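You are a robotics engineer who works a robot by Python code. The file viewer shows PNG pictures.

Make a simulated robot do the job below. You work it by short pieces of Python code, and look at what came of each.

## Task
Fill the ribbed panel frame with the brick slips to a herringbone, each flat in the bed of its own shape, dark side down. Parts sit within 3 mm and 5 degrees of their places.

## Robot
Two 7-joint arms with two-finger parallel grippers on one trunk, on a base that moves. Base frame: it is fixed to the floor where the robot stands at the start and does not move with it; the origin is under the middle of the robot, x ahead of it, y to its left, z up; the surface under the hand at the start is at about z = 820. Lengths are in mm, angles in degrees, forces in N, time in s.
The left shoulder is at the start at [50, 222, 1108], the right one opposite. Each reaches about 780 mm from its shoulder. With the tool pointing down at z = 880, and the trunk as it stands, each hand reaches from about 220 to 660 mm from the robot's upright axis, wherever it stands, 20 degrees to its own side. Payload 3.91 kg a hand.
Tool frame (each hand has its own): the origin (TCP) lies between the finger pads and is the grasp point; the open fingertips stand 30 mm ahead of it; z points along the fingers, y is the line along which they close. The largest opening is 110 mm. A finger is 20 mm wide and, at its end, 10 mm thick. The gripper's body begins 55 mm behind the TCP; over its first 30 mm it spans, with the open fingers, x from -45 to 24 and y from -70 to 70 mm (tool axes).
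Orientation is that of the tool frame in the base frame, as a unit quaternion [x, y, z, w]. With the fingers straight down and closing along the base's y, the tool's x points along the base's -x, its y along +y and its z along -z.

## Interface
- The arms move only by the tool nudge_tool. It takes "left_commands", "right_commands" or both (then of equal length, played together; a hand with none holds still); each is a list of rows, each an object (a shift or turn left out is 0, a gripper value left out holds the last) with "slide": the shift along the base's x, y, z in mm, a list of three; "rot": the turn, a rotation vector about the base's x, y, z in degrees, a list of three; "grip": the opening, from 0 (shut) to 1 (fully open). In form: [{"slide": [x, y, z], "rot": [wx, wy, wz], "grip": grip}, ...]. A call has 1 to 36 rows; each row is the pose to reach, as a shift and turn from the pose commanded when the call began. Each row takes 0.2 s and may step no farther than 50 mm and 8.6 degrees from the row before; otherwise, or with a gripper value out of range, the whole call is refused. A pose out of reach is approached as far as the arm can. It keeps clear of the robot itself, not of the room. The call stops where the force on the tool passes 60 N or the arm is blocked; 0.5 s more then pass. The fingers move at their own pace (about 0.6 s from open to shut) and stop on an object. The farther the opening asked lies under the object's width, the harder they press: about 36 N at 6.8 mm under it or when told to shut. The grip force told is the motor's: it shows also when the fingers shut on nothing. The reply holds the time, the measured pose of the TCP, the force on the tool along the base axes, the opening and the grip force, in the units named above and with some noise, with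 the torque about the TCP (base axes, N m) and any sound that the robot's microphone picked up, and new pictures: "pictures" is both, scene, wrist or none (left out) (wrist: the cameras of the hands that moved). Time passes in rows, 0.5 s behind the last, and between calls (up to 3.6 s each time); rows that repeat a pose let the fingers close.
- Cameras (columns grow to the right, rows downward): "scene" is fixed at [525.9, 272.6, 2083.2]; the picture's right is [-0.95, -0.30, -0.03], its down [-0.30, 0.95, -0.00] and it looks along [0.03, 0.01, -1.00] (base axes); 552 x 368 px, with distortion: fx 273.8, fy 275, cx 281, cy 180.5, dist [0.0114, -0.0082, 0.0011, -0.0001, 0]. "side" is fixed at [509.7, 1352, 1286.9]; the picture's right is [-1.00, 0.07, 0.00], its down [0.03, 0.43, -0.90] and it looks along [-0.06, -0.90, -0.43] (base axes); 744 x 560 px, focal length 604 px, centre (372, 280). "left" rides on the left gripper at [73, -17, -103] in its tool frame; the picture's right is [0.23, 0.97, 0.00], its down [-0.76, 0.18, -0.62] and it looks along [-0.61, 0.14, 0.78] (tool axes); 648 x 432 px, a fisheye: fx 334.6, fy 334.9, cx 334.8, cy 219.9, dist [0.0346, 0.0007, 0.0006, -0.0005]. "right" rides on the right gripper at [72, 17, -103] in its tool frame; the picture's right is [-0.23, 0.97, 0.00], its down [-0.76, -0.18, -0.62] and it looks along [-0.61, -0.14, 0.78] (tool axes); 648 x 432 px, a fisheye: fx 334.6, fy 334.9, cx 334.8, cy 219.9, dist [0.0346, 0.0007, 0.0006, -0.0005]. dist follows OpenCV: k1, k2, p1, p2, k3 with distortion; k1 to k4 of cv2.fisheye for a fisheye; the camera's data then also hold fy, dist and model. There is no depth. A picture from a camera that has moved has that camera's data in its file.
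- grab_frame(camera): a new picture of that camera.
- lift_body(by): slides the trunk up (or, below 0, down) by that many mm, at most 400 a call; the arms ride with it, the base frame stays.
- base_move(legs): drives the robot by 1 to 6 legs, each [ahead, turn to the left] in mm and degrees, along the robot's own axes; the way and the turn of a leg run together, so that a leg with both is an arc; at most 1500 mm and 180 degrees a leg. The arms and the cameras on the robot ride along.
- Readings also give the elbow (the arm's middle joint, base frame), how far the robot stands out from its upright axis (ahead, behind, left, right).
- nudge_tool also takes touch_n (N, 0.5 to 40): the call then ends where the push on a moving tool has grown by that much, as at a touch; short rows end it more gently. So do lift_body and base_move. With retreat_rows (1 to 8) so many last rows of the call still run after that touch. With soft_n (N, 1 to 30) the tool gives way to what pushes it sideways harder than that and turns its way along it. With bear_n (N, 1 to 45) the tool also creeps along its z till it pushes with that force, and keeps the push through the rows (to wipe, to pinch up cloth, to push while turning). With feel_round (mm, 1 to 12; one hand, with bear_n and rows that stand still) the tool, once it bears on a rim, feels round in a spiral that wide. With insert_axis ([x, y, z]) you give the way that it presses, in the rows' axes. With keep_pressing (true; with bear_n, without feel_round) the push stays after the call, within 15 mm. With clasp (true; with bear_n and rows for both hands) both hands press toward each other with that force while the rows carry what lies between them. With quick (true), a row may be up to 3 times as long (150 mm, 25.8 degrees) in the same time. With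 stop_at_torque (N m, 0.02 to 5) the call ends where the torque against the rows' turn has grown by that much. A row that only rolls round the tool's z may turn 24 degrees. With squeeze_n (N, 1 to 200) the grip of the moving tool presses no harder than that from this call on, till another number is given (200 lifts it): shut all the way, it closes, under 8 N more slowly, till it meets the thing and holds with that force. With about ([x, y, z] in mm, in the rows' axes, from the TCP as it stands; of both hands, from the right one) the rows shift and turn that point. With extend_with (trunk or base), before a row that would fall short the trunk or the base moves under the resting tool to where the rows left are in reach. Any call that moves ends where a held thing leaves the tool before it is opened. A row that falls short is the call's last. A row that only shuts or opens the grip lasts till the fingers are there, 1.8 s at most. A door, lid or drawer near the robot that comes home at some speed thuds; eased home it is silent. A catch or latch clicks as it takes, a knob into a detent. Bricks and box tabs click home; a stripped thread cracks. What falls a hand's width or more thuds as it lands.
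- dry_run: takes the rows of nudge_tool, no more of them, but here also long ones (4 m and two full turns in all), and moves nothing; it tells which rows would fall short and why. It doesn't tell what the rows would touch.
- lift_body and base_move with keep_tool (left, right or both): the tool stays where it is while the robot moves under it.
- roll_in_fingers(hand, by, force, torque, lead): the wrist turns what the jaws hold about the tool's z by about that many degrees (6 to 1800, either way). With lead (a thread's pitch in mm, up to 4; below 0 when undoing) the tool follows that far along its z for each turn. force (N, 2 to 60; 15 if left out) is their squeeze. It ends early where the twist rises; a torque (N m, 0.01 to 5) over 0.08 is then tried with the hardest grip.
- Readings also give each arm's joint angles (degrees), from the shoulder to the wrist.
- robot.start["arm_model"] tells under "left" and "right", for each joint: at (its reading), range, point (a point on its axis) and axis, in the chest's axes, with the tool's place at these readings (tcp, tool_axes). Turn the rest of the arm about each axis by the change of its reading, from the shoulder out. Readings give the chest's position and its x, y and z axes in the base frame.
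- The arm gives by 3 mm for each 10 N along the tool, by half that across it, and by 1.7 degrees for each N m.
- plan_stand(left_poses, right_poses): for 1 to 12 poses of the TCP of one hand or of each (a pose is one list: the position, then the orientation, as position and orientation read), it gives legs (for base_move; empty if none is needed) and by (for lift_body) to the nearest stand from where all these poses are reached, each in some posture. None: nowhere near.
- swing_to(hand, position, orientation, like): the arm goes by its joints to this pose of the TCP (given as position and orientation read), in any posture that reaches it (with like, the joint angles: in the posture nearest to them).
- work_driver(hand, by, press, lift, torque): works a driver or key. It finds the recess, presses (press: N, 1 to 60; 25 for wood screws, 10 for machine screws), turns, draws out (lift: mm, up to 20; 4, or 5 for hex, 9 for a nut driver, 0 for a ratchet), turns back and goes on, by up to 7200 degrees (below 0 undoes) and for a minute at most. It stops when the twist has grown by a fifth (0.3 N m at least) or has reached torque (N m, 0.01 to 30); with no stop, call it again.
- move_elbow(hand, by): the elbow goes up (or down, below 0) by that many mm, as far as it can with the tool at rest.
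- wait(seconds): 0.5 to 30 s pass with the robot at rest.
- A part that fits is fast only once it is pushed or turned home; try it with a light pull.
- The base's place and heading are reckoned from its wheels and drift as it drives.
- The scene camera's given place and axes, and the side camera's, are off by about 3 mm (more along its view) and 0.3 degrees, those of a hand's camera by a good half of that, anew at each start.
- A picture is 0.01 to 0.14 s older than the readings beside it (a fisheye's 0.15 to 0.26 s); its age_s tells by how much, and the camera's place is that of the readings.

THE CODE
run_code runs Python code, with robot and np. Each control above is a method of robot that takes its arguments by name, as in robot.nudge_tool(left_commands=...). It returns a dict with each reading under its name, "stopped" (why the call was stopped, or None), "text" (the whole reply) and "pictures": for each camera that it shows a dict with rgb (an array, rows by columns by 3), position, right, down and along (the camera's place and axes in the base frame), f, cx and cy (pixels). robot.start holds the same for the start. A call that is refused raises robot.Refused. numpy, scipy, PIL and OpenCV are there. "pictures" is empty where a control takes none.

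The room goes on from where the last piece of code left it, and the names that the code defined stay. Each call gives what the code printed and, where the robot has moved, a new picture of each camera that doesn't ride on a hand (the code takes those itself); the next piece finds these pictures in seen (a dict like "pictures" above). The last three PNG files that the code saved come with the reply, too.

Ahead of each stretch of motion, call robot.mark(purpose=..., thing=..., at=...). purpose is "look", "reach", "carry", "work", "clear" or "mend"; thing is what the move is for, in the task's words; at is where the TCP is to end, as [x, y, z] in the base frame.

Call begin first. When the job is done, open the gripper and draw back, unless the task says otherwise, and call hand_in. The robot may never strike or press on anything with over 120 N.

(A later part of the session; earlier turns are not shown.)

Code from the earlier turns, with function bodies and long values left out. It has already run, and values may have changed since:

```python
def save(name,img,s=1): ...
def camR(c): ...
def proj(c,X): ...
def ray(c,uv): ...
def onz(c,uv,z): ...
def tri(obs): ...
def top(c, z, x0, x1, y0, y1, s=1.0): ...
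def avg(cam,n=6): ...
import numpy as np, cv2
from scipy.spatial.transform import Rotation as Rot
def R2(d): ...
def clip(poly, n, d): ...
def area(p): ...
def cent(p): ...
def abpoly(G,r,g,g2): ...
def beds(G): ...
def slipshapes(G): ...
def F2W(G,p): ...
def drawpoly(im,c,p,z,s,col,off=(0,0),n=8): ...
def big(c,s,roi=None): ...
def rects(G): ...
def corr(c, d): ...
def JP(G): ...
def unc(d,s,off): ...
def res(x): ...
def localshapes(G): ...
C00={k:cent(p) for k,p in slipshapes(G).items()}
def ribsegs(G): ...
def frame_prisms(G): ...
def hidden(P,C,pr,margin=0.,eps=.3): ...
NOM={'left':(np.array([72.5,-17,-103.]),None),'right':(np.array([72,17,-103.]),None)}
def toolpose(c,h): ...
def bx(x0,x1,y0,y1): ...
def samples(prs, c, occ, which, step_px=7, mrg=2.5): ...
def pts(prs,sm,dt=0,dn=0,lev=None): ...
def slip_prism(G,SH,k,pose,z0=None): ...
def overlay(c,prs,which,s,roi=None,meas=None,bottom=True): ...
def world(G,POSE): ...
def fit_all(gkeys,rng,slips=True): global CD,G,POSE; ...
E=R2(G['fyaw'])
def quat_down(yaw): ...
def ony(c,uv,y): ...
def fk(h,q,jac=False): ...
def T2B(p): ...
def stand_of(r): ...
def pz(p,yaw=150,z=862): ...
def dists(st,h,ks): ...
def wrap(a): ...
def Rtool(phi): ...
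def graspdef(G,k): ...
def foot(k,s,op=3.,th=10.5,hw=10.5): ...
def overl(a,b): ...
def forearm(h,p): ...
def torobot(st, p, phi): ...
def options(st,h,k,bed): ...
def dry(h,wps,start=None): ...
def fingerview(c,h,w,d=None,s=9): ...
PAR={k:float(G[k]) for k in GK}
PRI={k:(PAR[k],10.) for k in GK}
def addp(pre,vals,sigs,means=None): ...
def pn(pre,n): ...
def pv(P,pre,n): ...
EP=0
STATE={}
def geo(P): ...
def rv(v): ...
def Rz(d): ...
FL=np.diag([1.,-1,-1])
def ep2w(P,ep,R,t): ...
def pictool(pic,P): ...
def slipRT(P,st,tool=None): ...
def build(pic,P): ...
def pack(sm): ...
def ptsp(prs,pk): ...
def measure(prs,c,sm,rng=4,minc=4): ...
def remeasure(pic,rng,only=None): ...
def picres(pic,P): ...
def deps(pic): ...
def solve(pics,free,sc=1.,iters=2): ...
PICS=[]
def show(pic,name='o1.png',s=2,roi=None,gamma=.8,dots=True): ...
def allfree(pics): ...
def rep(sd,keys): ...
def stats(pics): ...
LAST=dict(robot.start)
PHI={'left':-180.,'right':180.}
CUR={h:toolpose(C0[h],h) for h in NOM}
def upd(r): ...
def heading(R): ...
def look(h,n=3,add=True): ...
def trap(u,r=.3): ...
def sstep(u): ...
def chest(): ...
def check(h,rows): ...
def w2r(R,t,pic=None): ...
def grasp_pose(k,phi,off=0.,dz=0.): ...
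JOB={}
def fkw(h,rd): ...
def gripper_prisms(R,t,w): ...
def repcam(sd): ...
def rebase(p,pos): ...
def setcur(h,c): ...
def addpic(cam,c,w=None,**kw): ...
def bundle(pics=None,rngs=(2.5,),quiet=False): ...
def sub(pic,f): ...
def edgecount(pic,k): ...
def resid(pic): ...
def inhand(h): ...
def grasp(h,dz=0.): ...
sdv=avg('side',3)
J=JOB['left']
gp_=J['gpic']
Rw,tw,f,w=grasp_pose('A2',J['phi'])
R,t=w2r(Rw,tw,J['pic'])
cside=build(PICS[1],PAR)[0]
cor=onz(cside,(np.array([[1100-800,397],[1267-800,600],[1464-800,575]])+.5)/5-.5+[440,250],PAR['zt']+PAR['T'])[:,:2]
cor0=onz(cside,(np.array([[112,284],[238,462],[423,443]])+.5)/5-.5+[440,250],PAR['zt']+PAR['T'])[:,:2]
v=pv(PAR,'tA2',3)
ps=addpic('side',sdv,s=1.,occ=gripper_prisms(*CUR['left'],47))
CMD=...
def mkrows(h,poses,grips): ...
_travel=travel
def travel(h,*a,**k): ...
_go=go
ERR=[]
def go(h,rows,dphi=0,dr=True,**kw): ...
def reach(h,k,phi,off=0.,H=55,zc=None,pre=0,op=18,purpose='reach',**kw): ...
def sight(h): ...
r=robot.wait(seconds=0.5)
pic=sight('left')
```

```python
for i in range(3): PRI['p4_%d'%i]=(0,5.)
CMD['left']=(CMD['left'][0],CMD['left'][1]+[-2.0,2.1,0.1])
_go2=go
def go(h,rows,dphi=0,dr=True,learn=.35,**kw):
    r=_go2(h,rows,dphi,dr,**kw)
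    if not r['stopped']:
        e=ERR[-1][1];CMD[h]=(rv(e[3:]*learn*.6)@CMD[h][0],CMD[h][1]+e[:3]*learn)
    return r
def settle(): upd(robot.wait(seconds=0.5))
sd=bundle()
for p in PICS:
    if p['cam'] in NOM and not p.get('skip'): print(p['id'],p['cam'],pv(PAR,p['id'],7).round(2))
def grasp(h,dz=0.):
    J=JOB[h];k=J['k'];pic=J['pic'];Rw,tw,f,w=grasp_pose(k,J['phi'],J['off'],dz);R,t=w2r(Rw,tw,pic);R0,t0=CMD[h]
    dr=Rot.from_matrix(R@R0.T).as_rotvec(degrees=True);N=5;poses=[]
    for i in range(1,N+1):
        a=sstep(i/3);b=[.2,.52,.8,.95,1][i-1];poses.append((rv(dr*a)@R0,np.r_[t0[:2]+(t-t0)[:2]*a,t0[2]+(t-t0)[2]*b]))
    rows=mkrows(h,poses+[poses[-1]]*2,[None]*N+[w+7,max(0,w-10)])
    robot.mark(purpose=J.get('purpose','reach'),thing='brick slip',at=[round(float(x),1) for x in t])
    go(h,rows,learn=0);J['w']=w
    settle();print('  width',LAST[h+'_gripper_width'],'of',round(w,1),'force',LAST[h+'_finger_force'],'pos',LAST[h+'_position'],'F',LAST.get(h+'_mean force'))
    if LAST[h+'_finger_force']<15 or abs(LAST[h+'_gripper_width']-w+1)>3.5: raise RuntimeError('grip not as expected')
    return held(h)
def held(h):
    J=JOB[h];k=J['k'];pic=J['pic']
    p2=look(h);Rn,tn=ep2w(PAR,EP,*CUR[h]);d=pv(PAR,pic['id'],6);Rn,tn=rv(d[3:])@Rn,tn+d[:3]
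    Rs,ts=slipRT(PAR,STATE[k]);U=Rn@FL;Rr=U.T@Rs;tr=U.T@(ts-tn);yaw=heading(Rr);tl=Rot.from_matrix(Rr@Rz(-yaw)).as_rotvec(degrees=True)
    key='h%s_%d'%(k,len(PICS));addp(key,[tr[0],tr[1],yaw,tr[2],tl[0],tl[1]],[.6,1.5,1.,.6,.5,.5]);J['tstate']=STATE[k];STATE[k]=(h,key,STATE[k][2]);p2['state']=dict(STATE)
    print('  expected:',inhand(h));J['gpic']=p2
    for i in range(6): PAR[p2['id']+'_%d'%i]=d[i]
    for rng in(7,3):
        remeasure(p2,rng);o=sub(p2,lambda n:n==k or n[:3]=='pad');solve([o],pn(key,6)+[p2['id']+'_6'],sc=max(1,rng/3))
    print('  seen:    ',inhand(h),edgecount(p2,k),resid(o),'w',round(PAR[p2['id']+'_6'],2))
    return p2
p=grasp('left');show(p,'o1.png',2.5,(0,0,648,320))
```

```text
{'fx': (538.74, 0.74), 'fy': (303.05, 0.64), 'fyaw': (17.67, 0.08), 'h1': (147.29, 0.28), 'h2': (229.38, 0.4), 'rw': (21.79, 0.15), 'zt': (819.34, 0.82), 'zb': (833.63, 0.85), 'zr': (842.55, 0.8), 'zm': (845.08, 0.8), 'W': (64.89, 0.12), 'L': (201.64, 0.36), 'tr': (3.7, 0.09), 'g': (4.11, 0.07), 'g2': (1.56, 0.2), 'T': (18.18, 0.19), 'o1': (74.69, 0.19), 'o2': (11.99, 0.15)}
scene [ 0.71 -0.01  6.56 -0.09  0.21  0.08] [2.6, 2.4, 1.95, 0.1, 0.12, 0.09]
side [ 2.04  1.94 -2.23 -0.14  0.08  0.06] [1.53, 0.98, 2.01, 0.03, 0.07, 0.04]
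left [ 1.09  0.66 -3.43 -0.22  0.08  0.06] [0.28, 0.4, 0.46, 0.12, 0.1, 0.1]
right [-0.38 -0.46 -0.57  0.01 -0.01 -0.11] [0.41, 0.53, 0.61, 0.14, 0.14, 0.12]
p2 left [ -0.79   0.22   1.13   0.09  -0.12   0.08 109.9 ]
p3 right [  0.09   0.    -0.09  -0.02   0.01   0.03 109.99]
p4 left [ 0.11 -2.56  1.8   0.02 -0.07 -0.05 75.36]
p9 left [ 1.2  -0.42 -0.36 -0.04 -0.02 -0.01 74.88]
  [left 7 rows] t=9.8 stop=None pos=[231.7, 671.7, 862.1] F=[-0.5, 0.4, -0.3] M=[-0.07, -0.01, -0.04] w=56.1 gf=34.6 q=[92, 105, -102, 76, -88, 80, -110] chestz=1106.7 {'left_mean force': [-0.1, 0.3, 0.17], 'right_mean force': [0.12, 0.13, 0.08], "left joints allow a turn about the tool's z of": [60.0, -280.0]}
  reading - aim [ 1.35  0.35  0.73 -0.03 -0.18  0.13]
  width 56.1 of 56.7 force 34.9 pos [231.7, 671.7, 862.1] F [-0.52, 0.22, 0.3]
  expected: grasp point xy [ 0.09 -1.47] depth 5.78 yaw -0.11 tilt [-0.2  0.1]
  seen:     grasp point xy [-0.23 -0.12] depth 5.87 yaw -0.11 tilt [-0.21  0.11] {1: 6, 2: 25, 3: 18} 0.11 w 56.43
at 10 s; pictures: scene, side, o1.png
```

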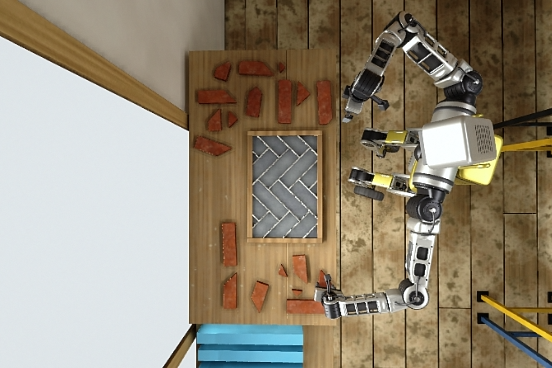

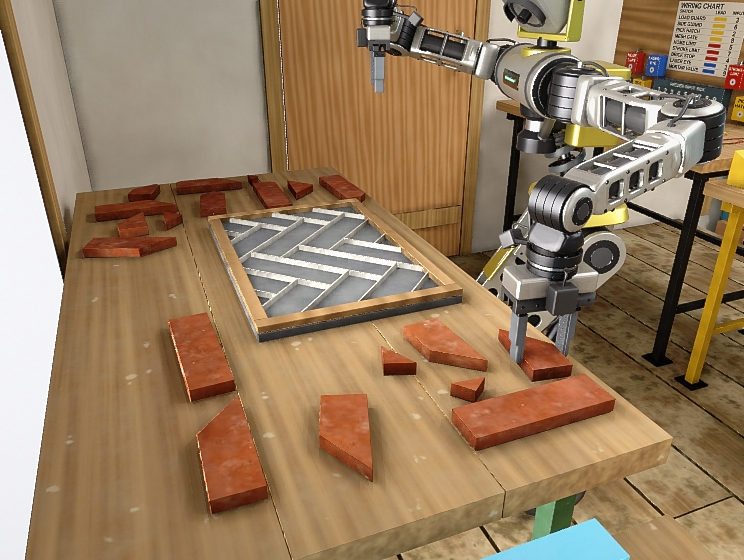

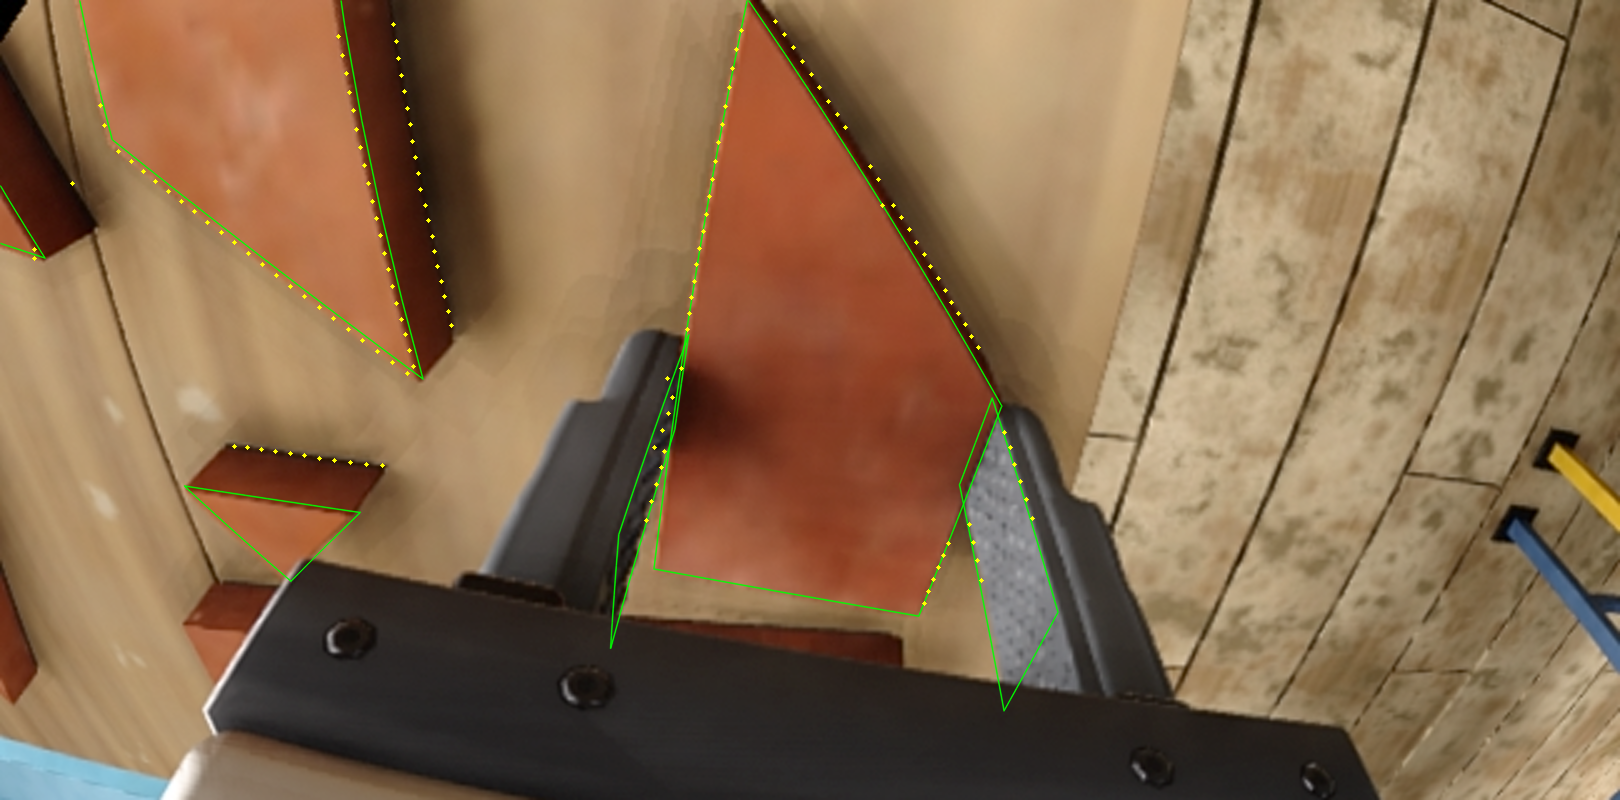

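```python
def gripper_prisms(R,t,w):
    o=[(bx(-45,21.5,-75,75),-90,-55,R,t)]
    for s in(1,-1):
        for (z0,z1,hx,th) in((8,30,10,10),(-20,8,11,16),(-55,-20,13,24)):
            y=sorted([s*w/2,s*(w/2+th)]);o.append((bx(-hx,hx,*y),z0,z1,R,t))
    return o
def bedpose(k,bed,flip=0):
    """pose of slip k's own frame when it lies in bed"""
    g,SH,_=geo(PAR);own=STATE[k][2];R=R2(180*flip)
    c=cent(SH[bed])+C00[bed]-R@cent(SH[own])
    return F2W(g,c),g['fyaw']+180*flip
def place_pose(h,H,tilt=1.):
    J=JOB[h];k=J['k'];xy,yaw=bedpose(k,J['bed'],J['flip']);v=pv(PAR,STATE[k][1],6)
    Rr=rv([v[4]*tilt,v[5]*tilt,0])@Rz(v[2]);U=Rz(yaw)@Rr.T
    return U@FL,np.r_[xy,PAR['zb']+H]-U@np.array([v[0],v[1],v[3]])
def slip_err(h,pic,cur=None):
    """where the held slip is against its bed: shift along the slip's length and width, height of its underside, turn, tilt, least gap to the ribs"""
    J=JOB[h];k=J['k'];g,SH,_=geo(PAR)
    if cur is None: tool=pictool(pic,PAR)
    else:
        R,t=ep2w(PAR,EP,*cur);d=pv(PAR,pic['id'],6);tool=(rv(d[3:])@R,t+d[:3])
    return pose_err(k,J['bed'],J['flip'],*slipRT(PAR,STATE[k],tool))
def pose_err(k,bed,flip,R,t):
    g,SH,_=geo(PAR);xy,yaw=bedpose(k,bed,flip);p=SH[STATE[k][2]];X=np.c_[p,np.zeros(len(p))]@R.T+t
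    b=F2W(g,beds(g)[bed]);e=np.roll(b,-1,0)-b;n=np.c_[e[:,1],-e[:,0]]/np.linalg.norm(e,axis=1)[:,None]
    gaps=((n*b).sum(1)-X[:,:2]@n.T).min(0)
    return dict(dxy=(t[:2]-xy).round(2),turn=round(float(wrap(heading(R)-yaw)),2),z=(X[:,2]-g['zb']).round(1),gaps=gaps.round(1))
def landmark(pic): return lambda n:n[0]=='r' or (n in pic['state'] and pic['state'][n][0]=='bed')
def sight_bed(h,rngs=(10,5,2.5),init=None):
    k=JOB[h]['k'];pic=look(h);JOB[h]['bpic']=pic;lm=landmark(pic)
    if init is not None:
        for i in range(6): PAR[pic['id']+'_%d'%i]=PAR[init['id']+'_%d'%i]
    for i in range(2): PRI[pic['id']+'_%d'%i]=(0,2.)
    for rng in rngs:
        remeasure(pic,rng);o=sub(pic,lambda n:lm(n) or n==k or n[:3]=='pad')
        sd=solve([o,sub(JOB[h]['gpic'],lambda n:n==k)] if rng<6 and False else [o],pn(pic['id'],7)+pn(STATE[k][1],6),sc=max(1,rng/3))
    print('  pic',pv(PAR,pic['id'],7).round(2),'sd',np.round([sd[f] for f in pn(pic['id'],6)],2),'n',len(sub(pic,lm)['M'][0]),'res',resid(sub(pic,lm)),resid(sub(pic,lambda n:n==k)),edgecount(pic,k))
    print('  hand:',inhand(h));print('  vs bed:',slip_err(h,pic))
    return pic
def carry(h,bed,phi,flip=0,H=22,lift=58,pre=2,**kw):
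    J=JOB[h];J.update(bed=bed,flip=flip);R,t=w2r(*place_pose(h,H,0));f=heading(R);f=phi+wrap(f-phi)
    if abs(f-phi)>25: raise RuntimeError('turn differs from the plan: %.0f %.0f'%(f,phi))
    zc=max(t[2]+18,PAR['zt']+PAR['T']+24+lift)
    rows,dp=travel(h,R,t,f,zc=zc,pre=pre,**kw)
    robot.mark(purpose='carry',thing='brick slip',at=[round(float(x),1) for x in t-[0,0,H]])
    go(h,rows,dp);settle();return sight_bed(h)
pic=carry('left','A2',-117,H=18);show(pic,'o1.png',2.5,(0,0,648,320))
```

```text
[left 18 rows] t=14.4 stop=None pos=[441.4, 224.4, 893.9] F=[0.9, -0.2, -1.7] M=[0.0, 0.03, 0.01] w=56.1 gf=34.2 q=[91, 51, -96, 104, -90, 85, -64] chestz=1108.1 {"left joints allow a turn about the tool's z of": [100.0, -230.0]}
  reading - aim [ 1.47 -2.47 -0.06  0.25  0.02  0.15]
  pic [ 0.77 -0.82  0.54 -0.01  0.24  0.22 56.22] sd [0.1  0.2  0.31 0.12 0.08 0.06] n 288 res 0.73 0.2 {0: 15, 1: 6, 2: 51, 3: 18}
  hand: grasp point xy [-0.64 -0.14] depth 6.26 yaw -0.22 tilt [-0.41 -0.22]
  vs bed: {'dxy': array([ 2.09, -2.88]), 'turn': 0.26, 'z': array([18.6, 19.4, 19.5, 18.9]), 'gaps': array([ 3.8,  5.3,  2.6, -1.2])}
at 15 s; pictures: scene, side, o1.png
```

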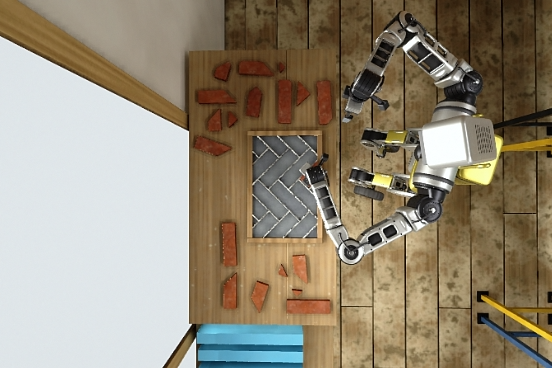

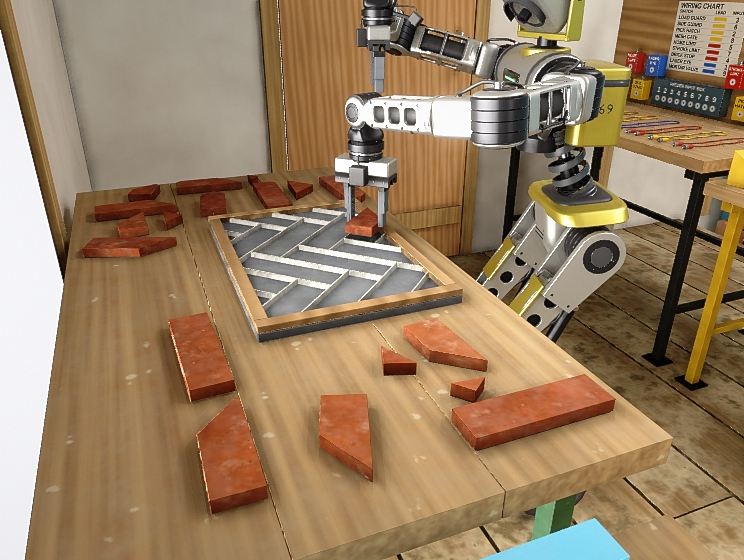

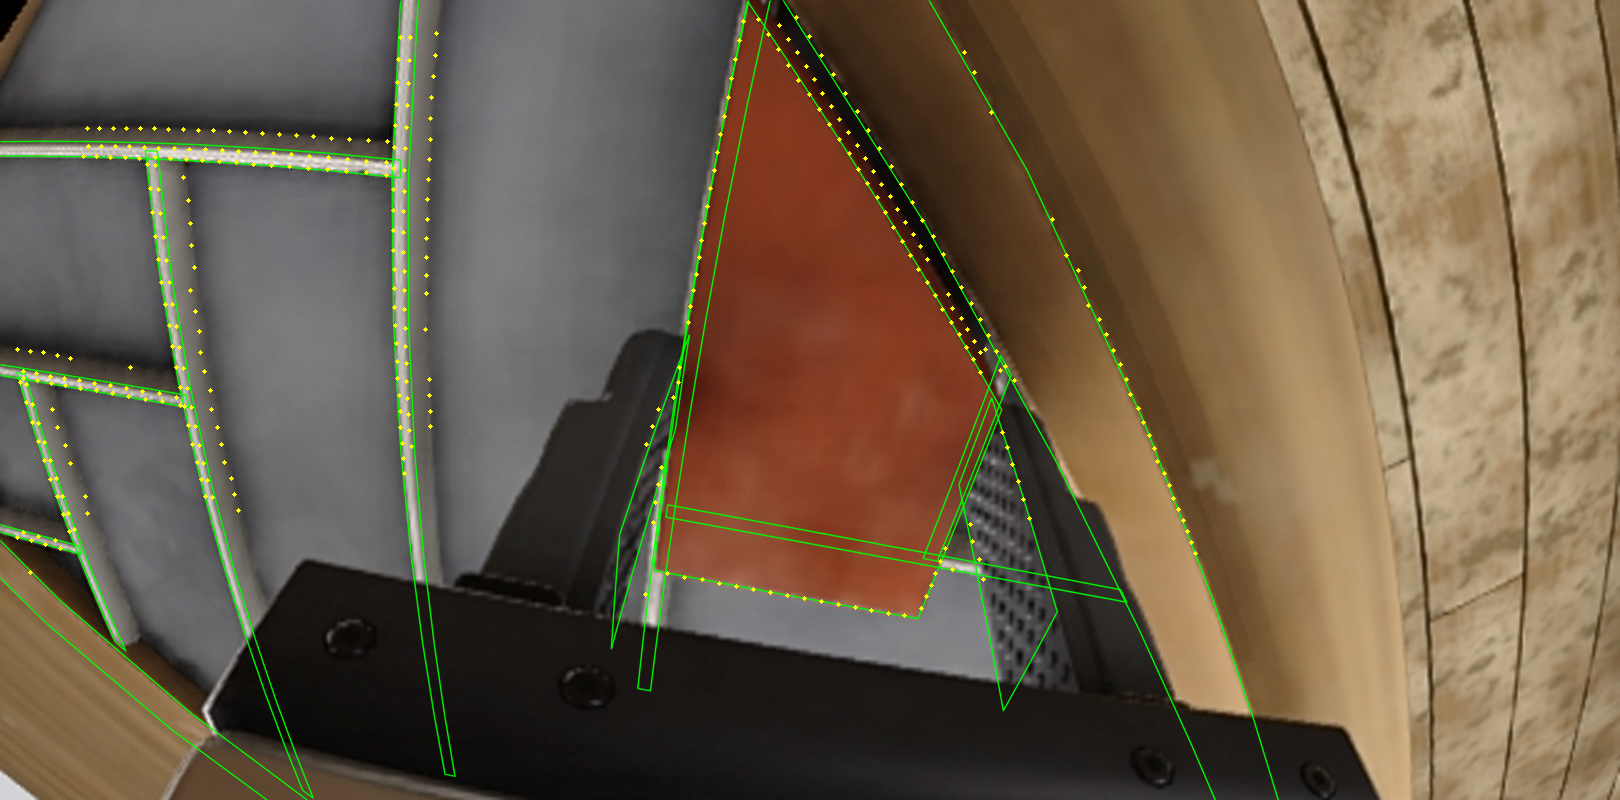

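```python
def ensure_bias(pic):
    if pic['id']+'b_0' not in PAR:
        far=pic['cam'] not in NOM or pic['tool'][1][2]>1000
        addp(pic['id']+'b',[0,0],[1.,.3] if far else [.15,.1])
def picres(pic,P):
    c,prs,_=build(pic,P);sm,uv,nn,w,pk=pic['M'];ensure_bias(pic)
    r=((proj(c,ptsp(prs,pk))-uv)*nn).sum(1)
    for nm,js,*_ in pk[1]:
        if nm[:3]=='rib': r[js]+=P[pic['id']+'b_0']
        elif nm[0] in'ABCD': r[js]+=P[pic['id']+'b_1']
    return r*w
_deps=deps
def deps(pic):
    ensure_bias(pic);return _deps(pic)+pn(pic['id']+'b',2)
PRI['tr']=(3,1.)
sd=bundle(rngs=(3,2.5))
def picrep(n=12):
    for p in [p for p in PICS if p['cam'] in NOM and not p.get('skip')][-n:]: print(p['id'],p['cam'],pv(PAR,p['id'],7).round(2),pv(PAR,p['id']+'b',2).round(2),resid(p),'cam-read',(p['campos']-p['tool'][1]).round(1))
picrep();print(inhand('left'),slip_err('left',pic))
show(pic,'o1.png',4,(0,0,400,280))
```

```text
{'fx': (538.52, 0.63), 'fy': (303.38, 0.57), 'fyaw': (17.67, 0.07), 'h1': (147.2, 0.23), 'h2': (229.46, 0.34), 'rw': (21.69, 0.12), 'zt': (819.33, 0.65), 'zb': (834.1, 0.68), 'zr': (842.46, 0.63), 'zm': (845.2, 0.63), 'W': (64.89, 0.1), 'L': (201.76, 0.3), 'tr': (2.38, 0.18), 'g': (4.23, 0.08), 'g2': (1.67, 0.17), 'T': (18.41, 0.16), 'o1': (74.95, 0.16), 'o2': (12.02, 0.14)}
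scene [ 1.06  0.67  4.21 -0.08  0.2   0.08] [2.6, 2.4, 1.85, 0.1, 0.12, 0.08]
side [ 2.36  2.33 -1.71 -0.12  0.08  0.06] [1.31, 0.84, 1.66, 0.03, 0.07, 0.04]
left [ 0.91  0.56 -3.21 -0.22  0.13  0.04] [0.23, 0.35, 0.38, 0.1, 0.08, 0.08]
right [-0.42 -0.56 -0.56 -0.02  0.   -0.09] [0.4, 0.52, 0.61, 0.14, 0.13, 0.12]
p2 left [ -0.97   0.62   1.49   0.07  -0.12   0.03 109.84] [0.47 0.11] 0.18 cam-read [ 1.1 -0.   0.2]
p3 right [ -0.13   0.03  -0.2   -0.    -0.01   0.02 109.99] [0.75 0.04] 0.18 cam-read [ 0.6 -1.7 -0.9]
p4 left [ 0.   -1.93  1.83  0.03 -0.08 -0.08 75.32] [ 0.   -0.04] 0.15 cam-read [-1.   0.2  2.5]
p9 left [ 1.2  -0.12 -0.08 -0.05 -0.03  0.   74.81] [0.   0.02] 0.15 cam-read [1.  0.6 0.4]
p10 left [ 0.45 -0.71 -0.53 -0.   -0.03 -0.03 56.42] [0. 0.] 0.17 cam-read [ 0.3 -0.2 -0.2]
p11 left [ 0.5  -0.75 -0.04  0.01  0.08  0.14 56.18] [ 0.04 -0.02] 0.17 cam-read [ 1.8 -0.2 -0.1]
grasp point xy [-0.41 -0.05] depth 6.34 yaw -0.11 tilt [-0.38 -0.32] {'dxy': array([ 2.01, -3.35]), 'turn': 0.3, 'z': array([17.5, 18.1, 18.2, 17.8]), 'gaps': array([ 5. ,  6.2,  2.5, -0.6])}
at 15 s; pictures: o1.png
```

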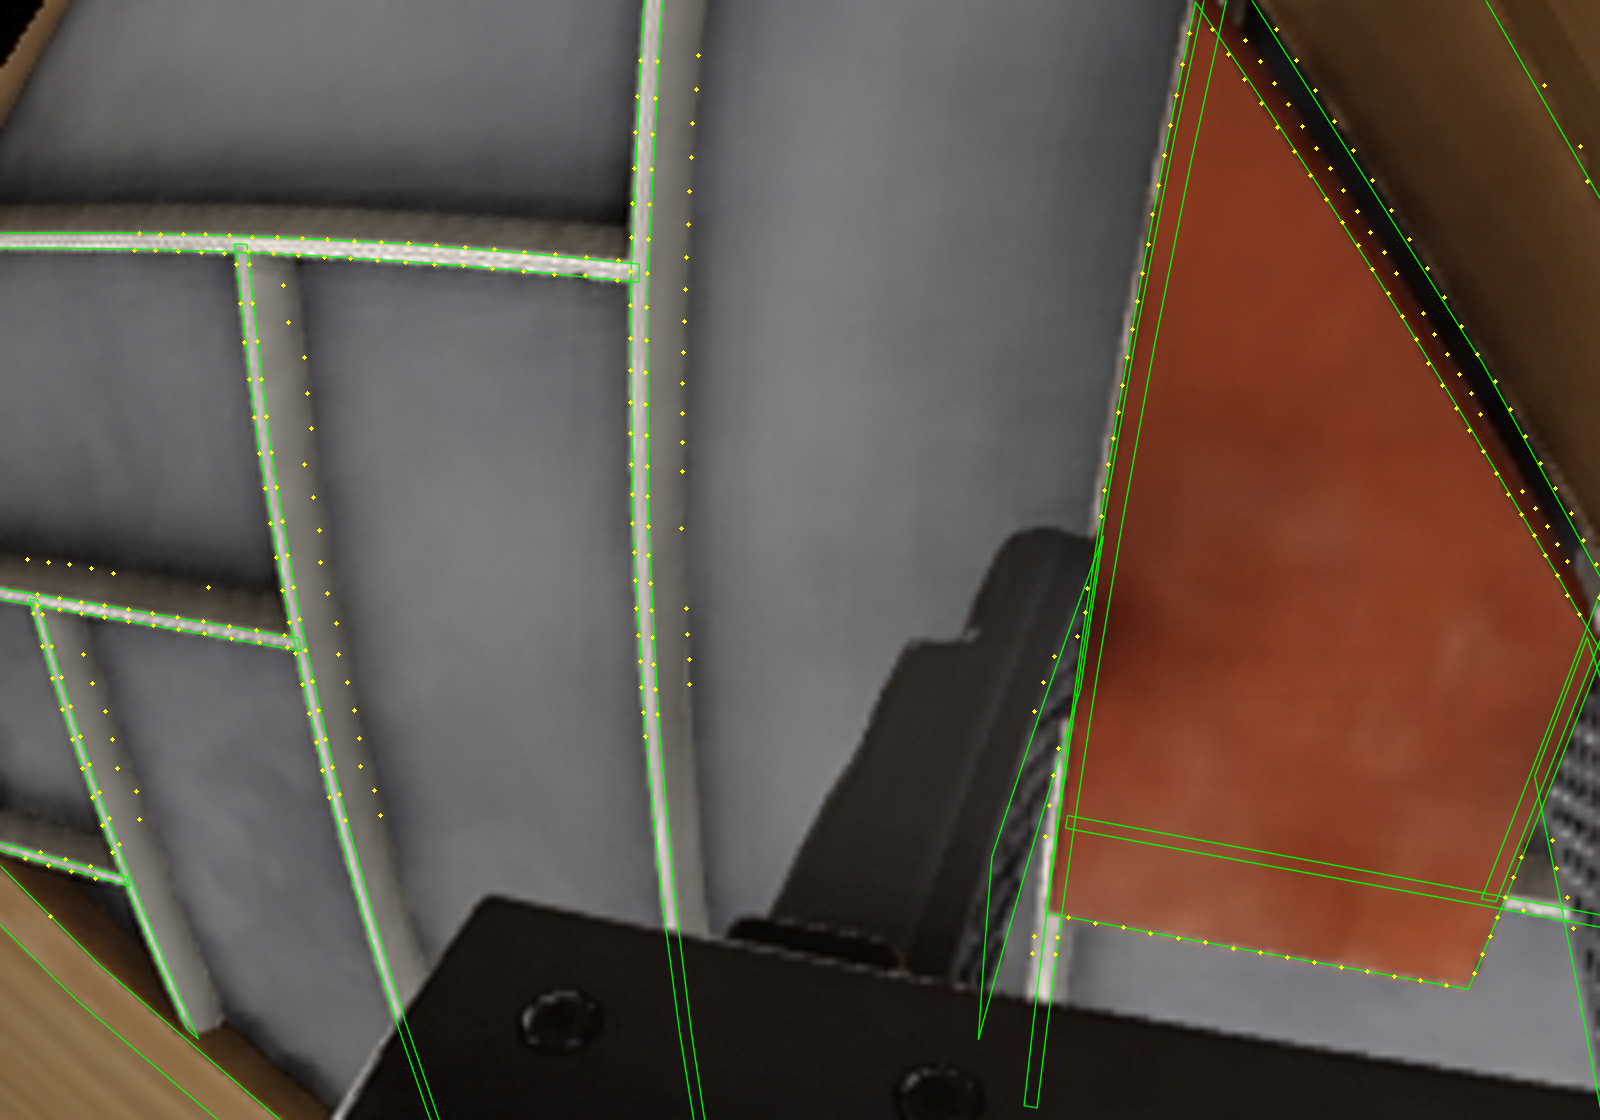

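```python
def rel_target(h,pic,H,tilt=1.,bias=(0,0)):
    """aim for the arm that brings the held slip over its bed, underside H above the bed"""
    Rw,tw=place_pose(h,H,tilt);tw=tw+np.r_[bias,0];R,t=w2r(Rw,tw,pic);Rm,tm=CUR[h];Rc,tc=CMD[h]
    return R@Rm.T@Rc,tc+(t-tm)
def lower(h,hs,tilt=.5,touch=4):
    J=JOB[h];pic=J['bpic'];H0=float(np.mean(slip_err(h,pic,CUR[h])['z']));R0,t0=CMD[h];poses=[]
    for i,H in enumerate(hs):
        R,t=rel_target(h,pic,H,tilt);a=min(1,(i+1)/2);dr=Rot.from_matrix(R@R0.T).as_rotvec(degrees=True)
        poses.append((rv(dr*a)@R0,np.r_[t0[:2]+(t-t0)[:2]*a,t[2]]))
    r=go(h,mkrows(h,poses,[None]*len(poses)),learn=0,touch_n=touch);return r
r=lower('left',[16,13.5,10,6.5,4,2.5,1.5,.7,0,-.7,-1.4,-2.1,-2.8,-3.5],touch=3)
settle();print(LAST['left_position'],LAST['left_mean force'],LAST['left_moment'])
pic=sight_bed('left',rngs=(5,2.5),init=JOB['left']['bpic']);show(pic,'o1.png',2.5,(0,0,648,320))
```

```text
[left 14 rows] t=16.9 stop=stopped in row 8 (left hand): the force on the tool changed by as much as was asked; the commanded pose now lies on the row's line, as far along as the tool got pos=[440.2, 227.5, 877.7] F=[0.0, -1.0, -1.0] M=[0.0, 0.08, -0.03] w=56.1 gf=34.5 q=[90, 52, -98, 104, -92, 82, -65] chestz=1111.1 {"left joints allow a turn about the tool's z of": [100.0, -230.0], 'stopped in row 8 (left hand)': "the force on the tool changed by as much as was asked; the commanded pose now lies on the row's line, as far along as the tool got"}
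  reading - aim [ 2.03 -2.02  5.14 -0.08  0.08  0.16]
  STOPPED stopped in row 8 (left hand): the force on the tool changed by as much as was asked; the commanded pose now lies on the row's line, as far along as the tool got
[440.2, 227.5, 877.7] [-0.43, -0.17, -0.94] [-0.04, 0.03, 0.01]
  pic [-0.12 -0.01  0.57  0.03  0.05  0.04 56.2 ] sd [0.07 0.15 0.18 0.11 0.06 0.05] n 249 res 0.16 0.08 {0: 15, 1: 7, 2: 28, 3: 18}
  hand: grasp point xy [-0.33  0.02] depth 6.17 yaw -0.14 tilt [-0.16  0.13]
  vs bed: {'dxy': array([0.63, 0.26]), 'turn': -0.06, 'z': array([2.1, 1.9, 1.8, 1.9]), 'gaps': array([2.5, 3.5, 2.3, 2.6])}
at 17 s; pictures: scene, side, o1.png
```

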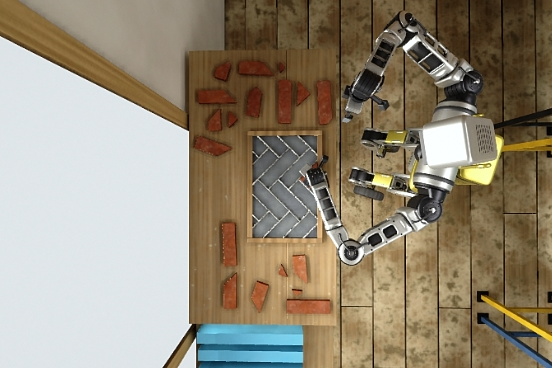

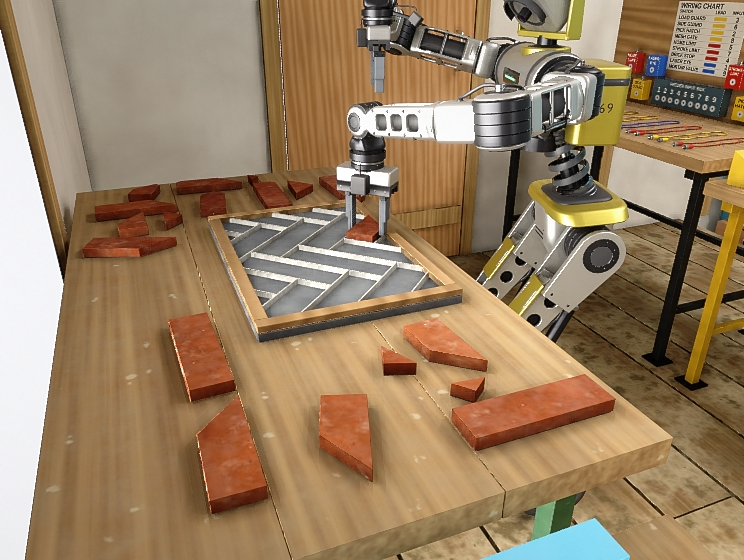

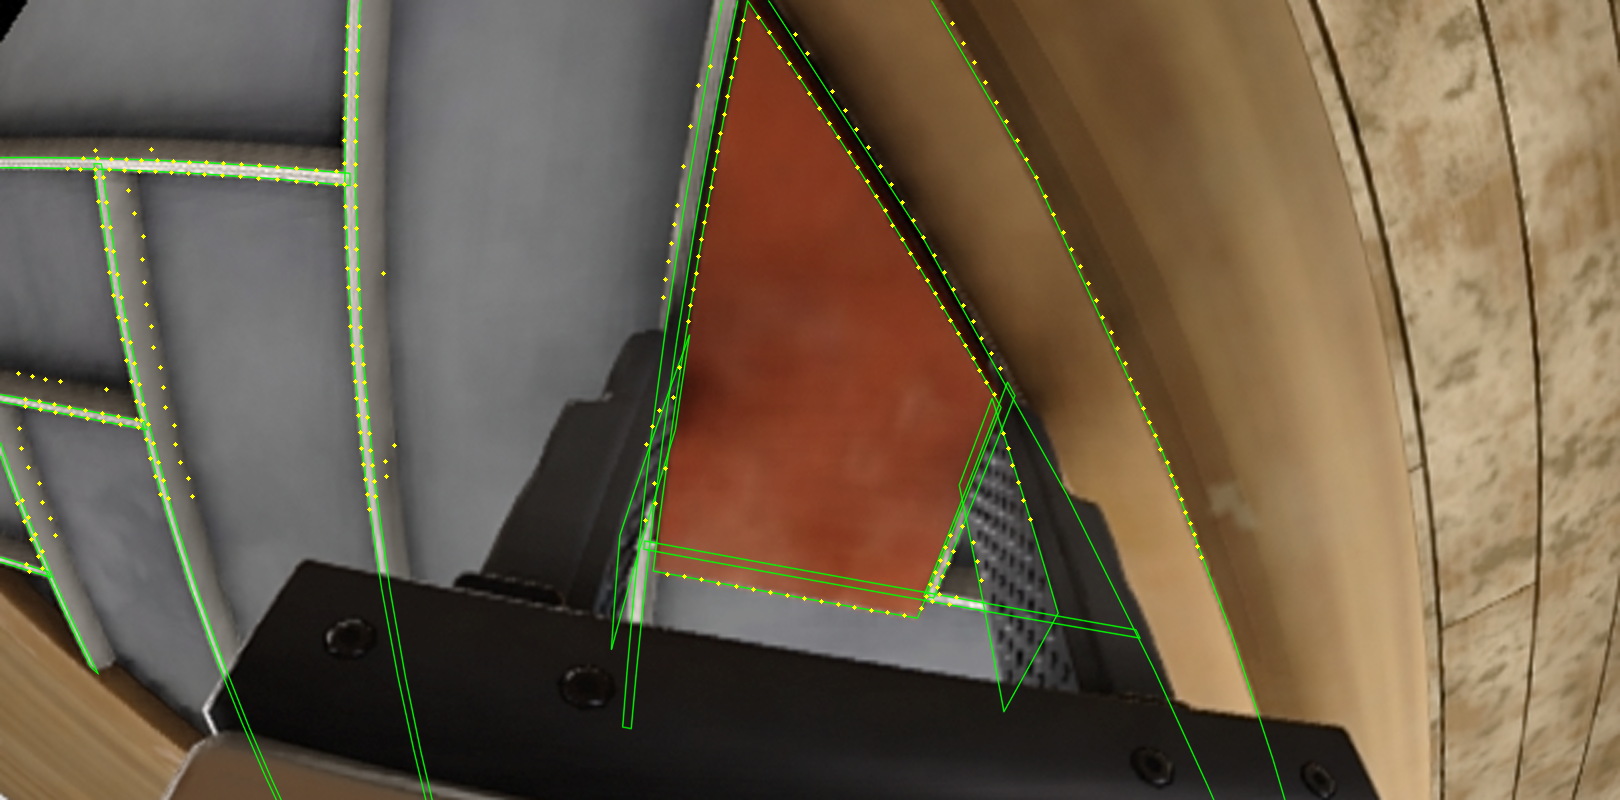

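```python
r=lower('left',[1.2,.6,0,-.6,-1.2,-1.8,-2.4,-3,-3.6],touch=4.5)
settle();print(LAST['left_position'],LAST['left_mean force'],LAST['left_moment'])
pic=sight_bed('left',rngs=(4,2.5),init=JOB['left']['bpic'])
```

```text
[left 9 rows] t=18.9 stop=stopped in row 5 (left hand): the force on the tool changed by as much as was asked; the commanded pose now lies on the row's line, as far along as the tool got pos=[439.8, 227.4, 877.9] F=[-0.1, -0.5, -1.3] M=[0.02, -0.02, 0.0] w=56.1 gf=35.0 q=[90, 52, -98, 104, -92, 82, -65] chestz=1111.0 {"left joints allow a turn about the tool's z of": [100.0, -230.0], 'stopped in row 5 (left hand)': "the force on the tool changed by as much as was asked; the commanded pose now lies on the row's line, as far along as the tool got"}
  reading - aim [ 0.04  0.21  5.72 -0.06 -0.26 -0.06]
  STOPPED stopped in row 5 (left hand): the force on the tool changed by as much as was asked; the commanded pose now lies on the row's line, as far along as the tool got
[440.0, 227.4, 877.8] [0.12, -0.1, -1.59] [0.02, 0.01, -0.01]
  pic [-0.26  0.1   0.79  0.02  0.06  0.01 56.21] sd [0.07 0.15 0.19 0.11 0.06 0.05] n 249 res 0.17 0.08 {0: 15, 1: 7, 2: 28, 3: 19}
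  hand: grasp point xy [-0.32  0.02] depth 6.18 yaw -0.15 tilt [-0.18  0.13]
  vs bed: {'dxy': array([0.32, 0.25]), 'turn': -0.1, 'z': array([2.5, 2.3, 2.1, 2.2]), 'gaps': array([2.6, 3.2, 1.9, 2.8])}
at 19 s; pictures: scene, side
```

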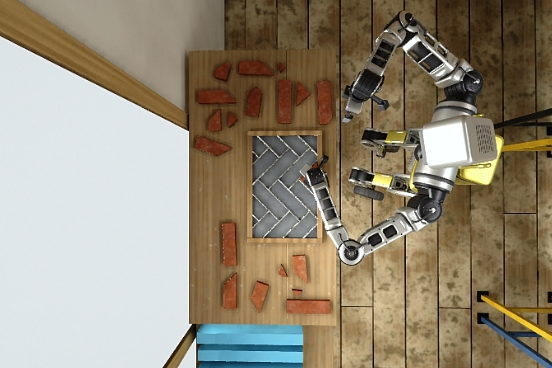

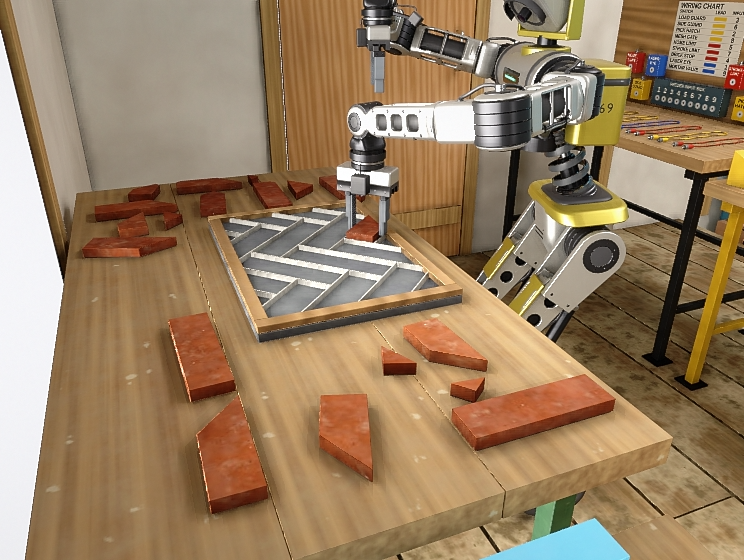

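```python
def release(h,up=38,op=7,adjust=None,Hrel=None):
    J=JOB[h];k=J['k'];pic=J['bpic'];R0,t0=CMD[h];poses=[];gs=[]
    Rs,ts=slipRT(PAR,STATE[k],pictool(pic,PAR))
    if adjust is not None:
        R0,t0=adjust;poses+=[(R0,t0)]*2;gs+=[None]*2;xy,yaw=bedpose(k,J['bed'],J['flip'])
    else: xy,yaw=ts[:2],heading(Rs)
    poses+=[(R0,t0)];gs+=[J['w']+op]
    for a in(.08,.3,.62,.9,1): poses.append((R0,t0+[0,0,up*a]));gs.append(None)
    robot.mark(purpose='clear',thing='brick slip',at=[round(float(x),1) for x in poses[-1][1]])
    go(h,mkrows(h,poses,gs))
    key='b'+k;addp(key,[xy[0],xy[1],yaw,0,0,0],[3,3,3,1e-3,1e-3,1e-3]);STATE[k]=('bed',key,STATE[k][2]);BED[k]=(J['bed'],J['flip'])
    settle();return sight_set(h,k,init=pic)
BED={}
def sight_set(h,k,init=None):
    pic=look(h);lm=landmark(pic);key=STATE[k][1]
    for i in range(2): PRI[pic['id']+'_%d'%i]=(0,2.)
    if init is not None:
        for i in range(6): PAR[pic['id']+'_%d'%i]=PAR[init['id']+'_%d'%i]
    for rng in(7,4,2.5):
        remeasure(pic,rng);o=sub(pic,lambda n:lm(n) or n[:3]=='pad');solve([o],pn(pic['id'],7)+pn(key,3),sc=max(1,rng/3))
    print('  pic',pv(PAR,pic['id'],7).round(2),'res',resid(sub(pic,lambda n:n[0]=='r')),resid(sub(pic,lambda n:n==k)),edgecount(pic,k))
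    print('  lies flat-fit:',pose_err(k,*BED[k],*slipRT(PAR,STATE[k])))
    keep={f:PAR[f] for f in pn(key,6)}
    for f,s in zip(pn(key,6)[3:],(4,2,2)): PRI[f]=(0,s)
    sd=solve([sub(pic,lambda n:n==k)],pn(key,6));print('  free fit: dz,tilt',pv(PAR,key,6)[3:].round(2),'sd',np.round([sd[f] for f in pn(key,6)[3:]],2))
    for f in pn(key,6)[3:]: PRI[f]=(0,1e-3)
    PAR.update(keep)
    return pic
CMD['left']=(CMD['left'][0],np.array(LAST['left_position']))
pic=release('left');show(pic,'o1.png',2.5,(0,0,648,320))
```

```text
[left 6 rows] t=21.1 stop=None pos=[437.6, 228.5, 917.5] F=[0.4, -0.1, 0.5] M=[-0.02, -0.04, -0.03] w=63.5 gf=0.2 q=[94, 52, -95, 105, -89, 87, -64] chestz=1111.1 {"left joints allow a turn about the tool's z of": [100.0, -230.0]}
  reading - aim [-2.4  1.1  1.7  0.   0.   0. ]
  pic [ 0.26 -1.31 -0.93 -0.05  0.02  0.02 63.62] res 0.24 0.2 {0: 13, 1: 12, 2: 20, 3: 27}
  lies flat-fit: {'dxy': array([0.33, 0.35]), 'turn': -0.18, 'z': array([0., 0., 0., 0.]), 'gaps': array([2.5, 3.1, 1.9, 2.8])}
  free fit: dz,tilt [ 0.65 -0.02  0.  ] sd [0.65 0.99 0.66]
at 22 s; pictures: scene, side, o1.png
```

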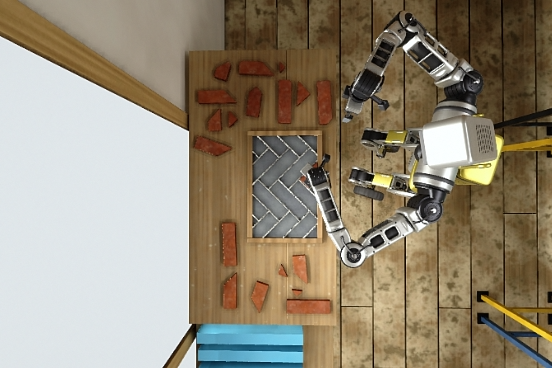

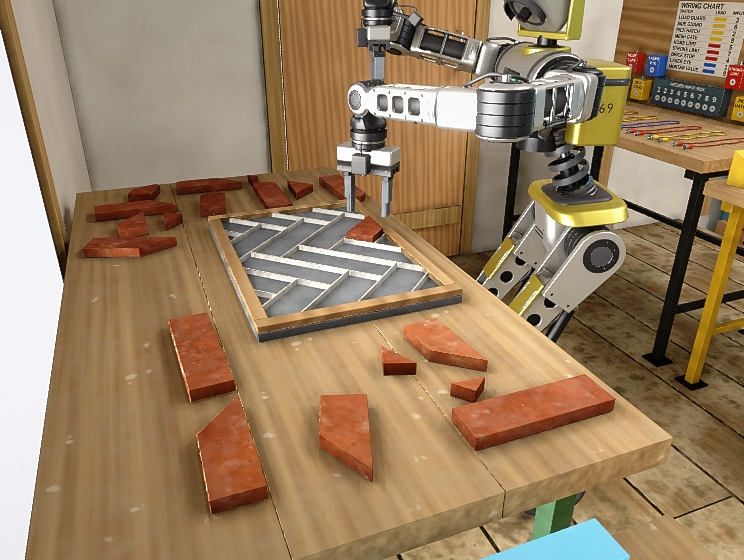

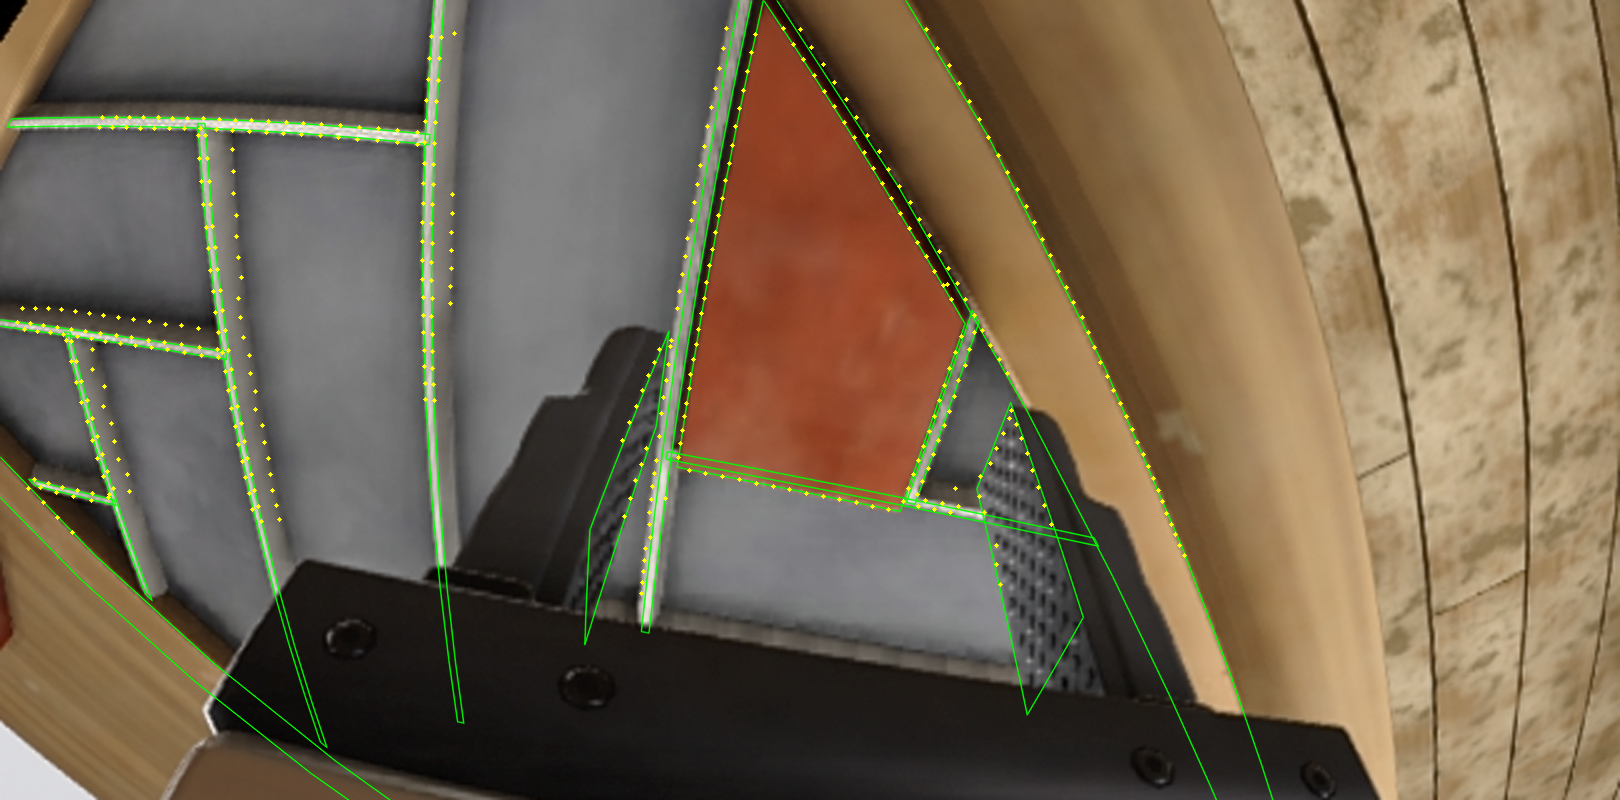

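```python
def armocc():
    o=[]
    for h in NOM:
        R,t=ep2w(PAR,EP,*CUR[h]);o+=gripper_prisms(R,t,LAST[h+'_gripper_width']);o.append((bx(-60,100,-80,80),-250,-55,R,t))
    return o
ps=addpic('side',avg('side',4),s=1.,occ=armocc())
sd=bundle(rngs=(2.5,));picrep()
for p in PICS[-4:-2]: print(pose_err('A2','A2',0,*slipRT(PAR,p['state']['A2'],pictool(p,PAR))))
key='bA2';keep={f:PAR[f] for f in pn(key,6)}
for f,s in zip(pn(key,6)[3:],(4,2,2)): PRI[f]=(0,s)
sd=solve([sub(p,lambda n:n=='A2') for p in PICS[-2:]],pn(key,6));print(pv(PAR,key,6).round(2),np.round([sd[f] for f in pn(key,6)],2))
for f in pn(key,6)[3:]: PRI[f]=(0,1e-3)
PAR.update(keep)
show(ps,'o1.png',10,(310,195,420,275),dots=False)
c=build(PICS[-2],PAR)[0];im=big(c,9,(60,30,200,130));im=(255*(im/255.)**.7).astype(np.uint8);prs=build(PICS[-2],PAR)[1]
for k,pr in prs.items():
    if k[:3]=='rib':
        drawpoly(im,c,np.c_[pr[0],np.full(len(pr[0]),pr[1])]@pr[3].T+pr[4],0,9,(255,0,0),(60,30),n=30)
save('o2.png',im)
```

```text
{'fx': (538.61, 0.55), 'fy': (303.48, 0.52), 'fyaw': (17.67, 0.07), 'h1': (147.32, 0.21), 'h2': (229.39, 0.32), 'rw': (21.71, 0.08), 'zt': (819.12, 0.57), 'zb': (834.16, 0.56), 'zr': (842.3, 0.54), 'zm': (845.05, 0.54), 'W': (64.94, 0.09), 'L': (201.71, 0.27), 'tr': (2.42, 0.09), 'g': (4.21, 0.06), 'g2': (1.6, 0.14), 'T': (18.47, 0.13), 'o1': (74.99, 0.14), 'o2': (12.08, 0.12)}
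scene [ 0.92  0.77  4.5  -0.09  0.2   0.09] [2.59, 2.37, 1.8, 0.1, 0.12, 0.08]
side [ 2.05  2.26 -1.98 -0.13  0.09  0.06] [1.26, 0.71, 1.56, 0.02, 0.06, 0.04]
left [ 0.86  0.56 -3.25 -0.23  0.17  0.03] [0.19, 0.3, 0.35, 0.08, 0.07, 0.07]
right [-0.42 -0.6  -0.54 -0.03  0.01 -0.09] [0.4, 0.52, 0.6, 0.14, 0.13, 0.12]
p2 left [ -1.13   0.76   1.24   0.05  -0.17  -0.   109.84] [0.47 0.08] 0.18 cam-read [ 1.1 -0.   0.2]
p3 right [ -0.22   0.13  -0.29  -0.    -0.02   0.02 109.98] [0.73 0.01] 0.19 cam-read [ 0.6 -1.7 -0.9]
p4 left [ 0.15 -2.1   1.89  0.03 -0.07 -0.09 75.32] [ 0.   -0.05] 0.15 cam-read [-1.   0.2  2.5]
p9 left [ 1.31 -0.15 -0.14 -0.06 -0.03 -0.02 74.82] [0. 0.] 0.15 cam-read [1.  0.6 0.4]
p10 left [ 0.53 -0.79 -0.6  -0.01 -0.04 -0.04 56.47] [ 0.   -0.02] 0.18 cam-read [ 0.3 -0.2 -0.2]
p11 left [ 0.5  -0.56  0.03  0.    0.08  0.13 56.19] [ 0.02 -0.03] 0.15 cam-read [ 1.8 -0.2 -0.1]
p12 left [-0.11  0.08  0.48  0.03  0.03  0.07 56.28] [-0.01  0.  ] 0.13 cam-read [1.  1.5 1.4]
p13 left [-0.24  0.16  0.69  0.02  0.03  0.05 56.22] [-0.01  0.01] 0.13 cam-read [1.  1.6 1.3]
p14 left [ 0.32 -1.25 -0.69 -0.01  0.06  0.03 63.62] [0.13 0.07] 0.21 cam-read [ 1.2 -0.6 -1.4]
{'dxy': array([0.58, 0.34]), 'turn': -0.03, 'z': array([1.6, 1.5, 1.8, 2.2]), 'gaps': array([2.4, 3.4, 2.2, 2.6])}
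{'dxy': array([0.29, 0.32]), 'turn': -0.05, 'z': array([2. , 1.8, 2.1, 2.5]), 'gaps': array([2.6, 3.1, 1.9, 2.9])}
[443.01 226.12  17.48   0.49  -0.14   0.13] [0.19 0.19 0.13 0.32 0.53 0.6 ]
at 22 s; pictures: o1.png, o2.png
```

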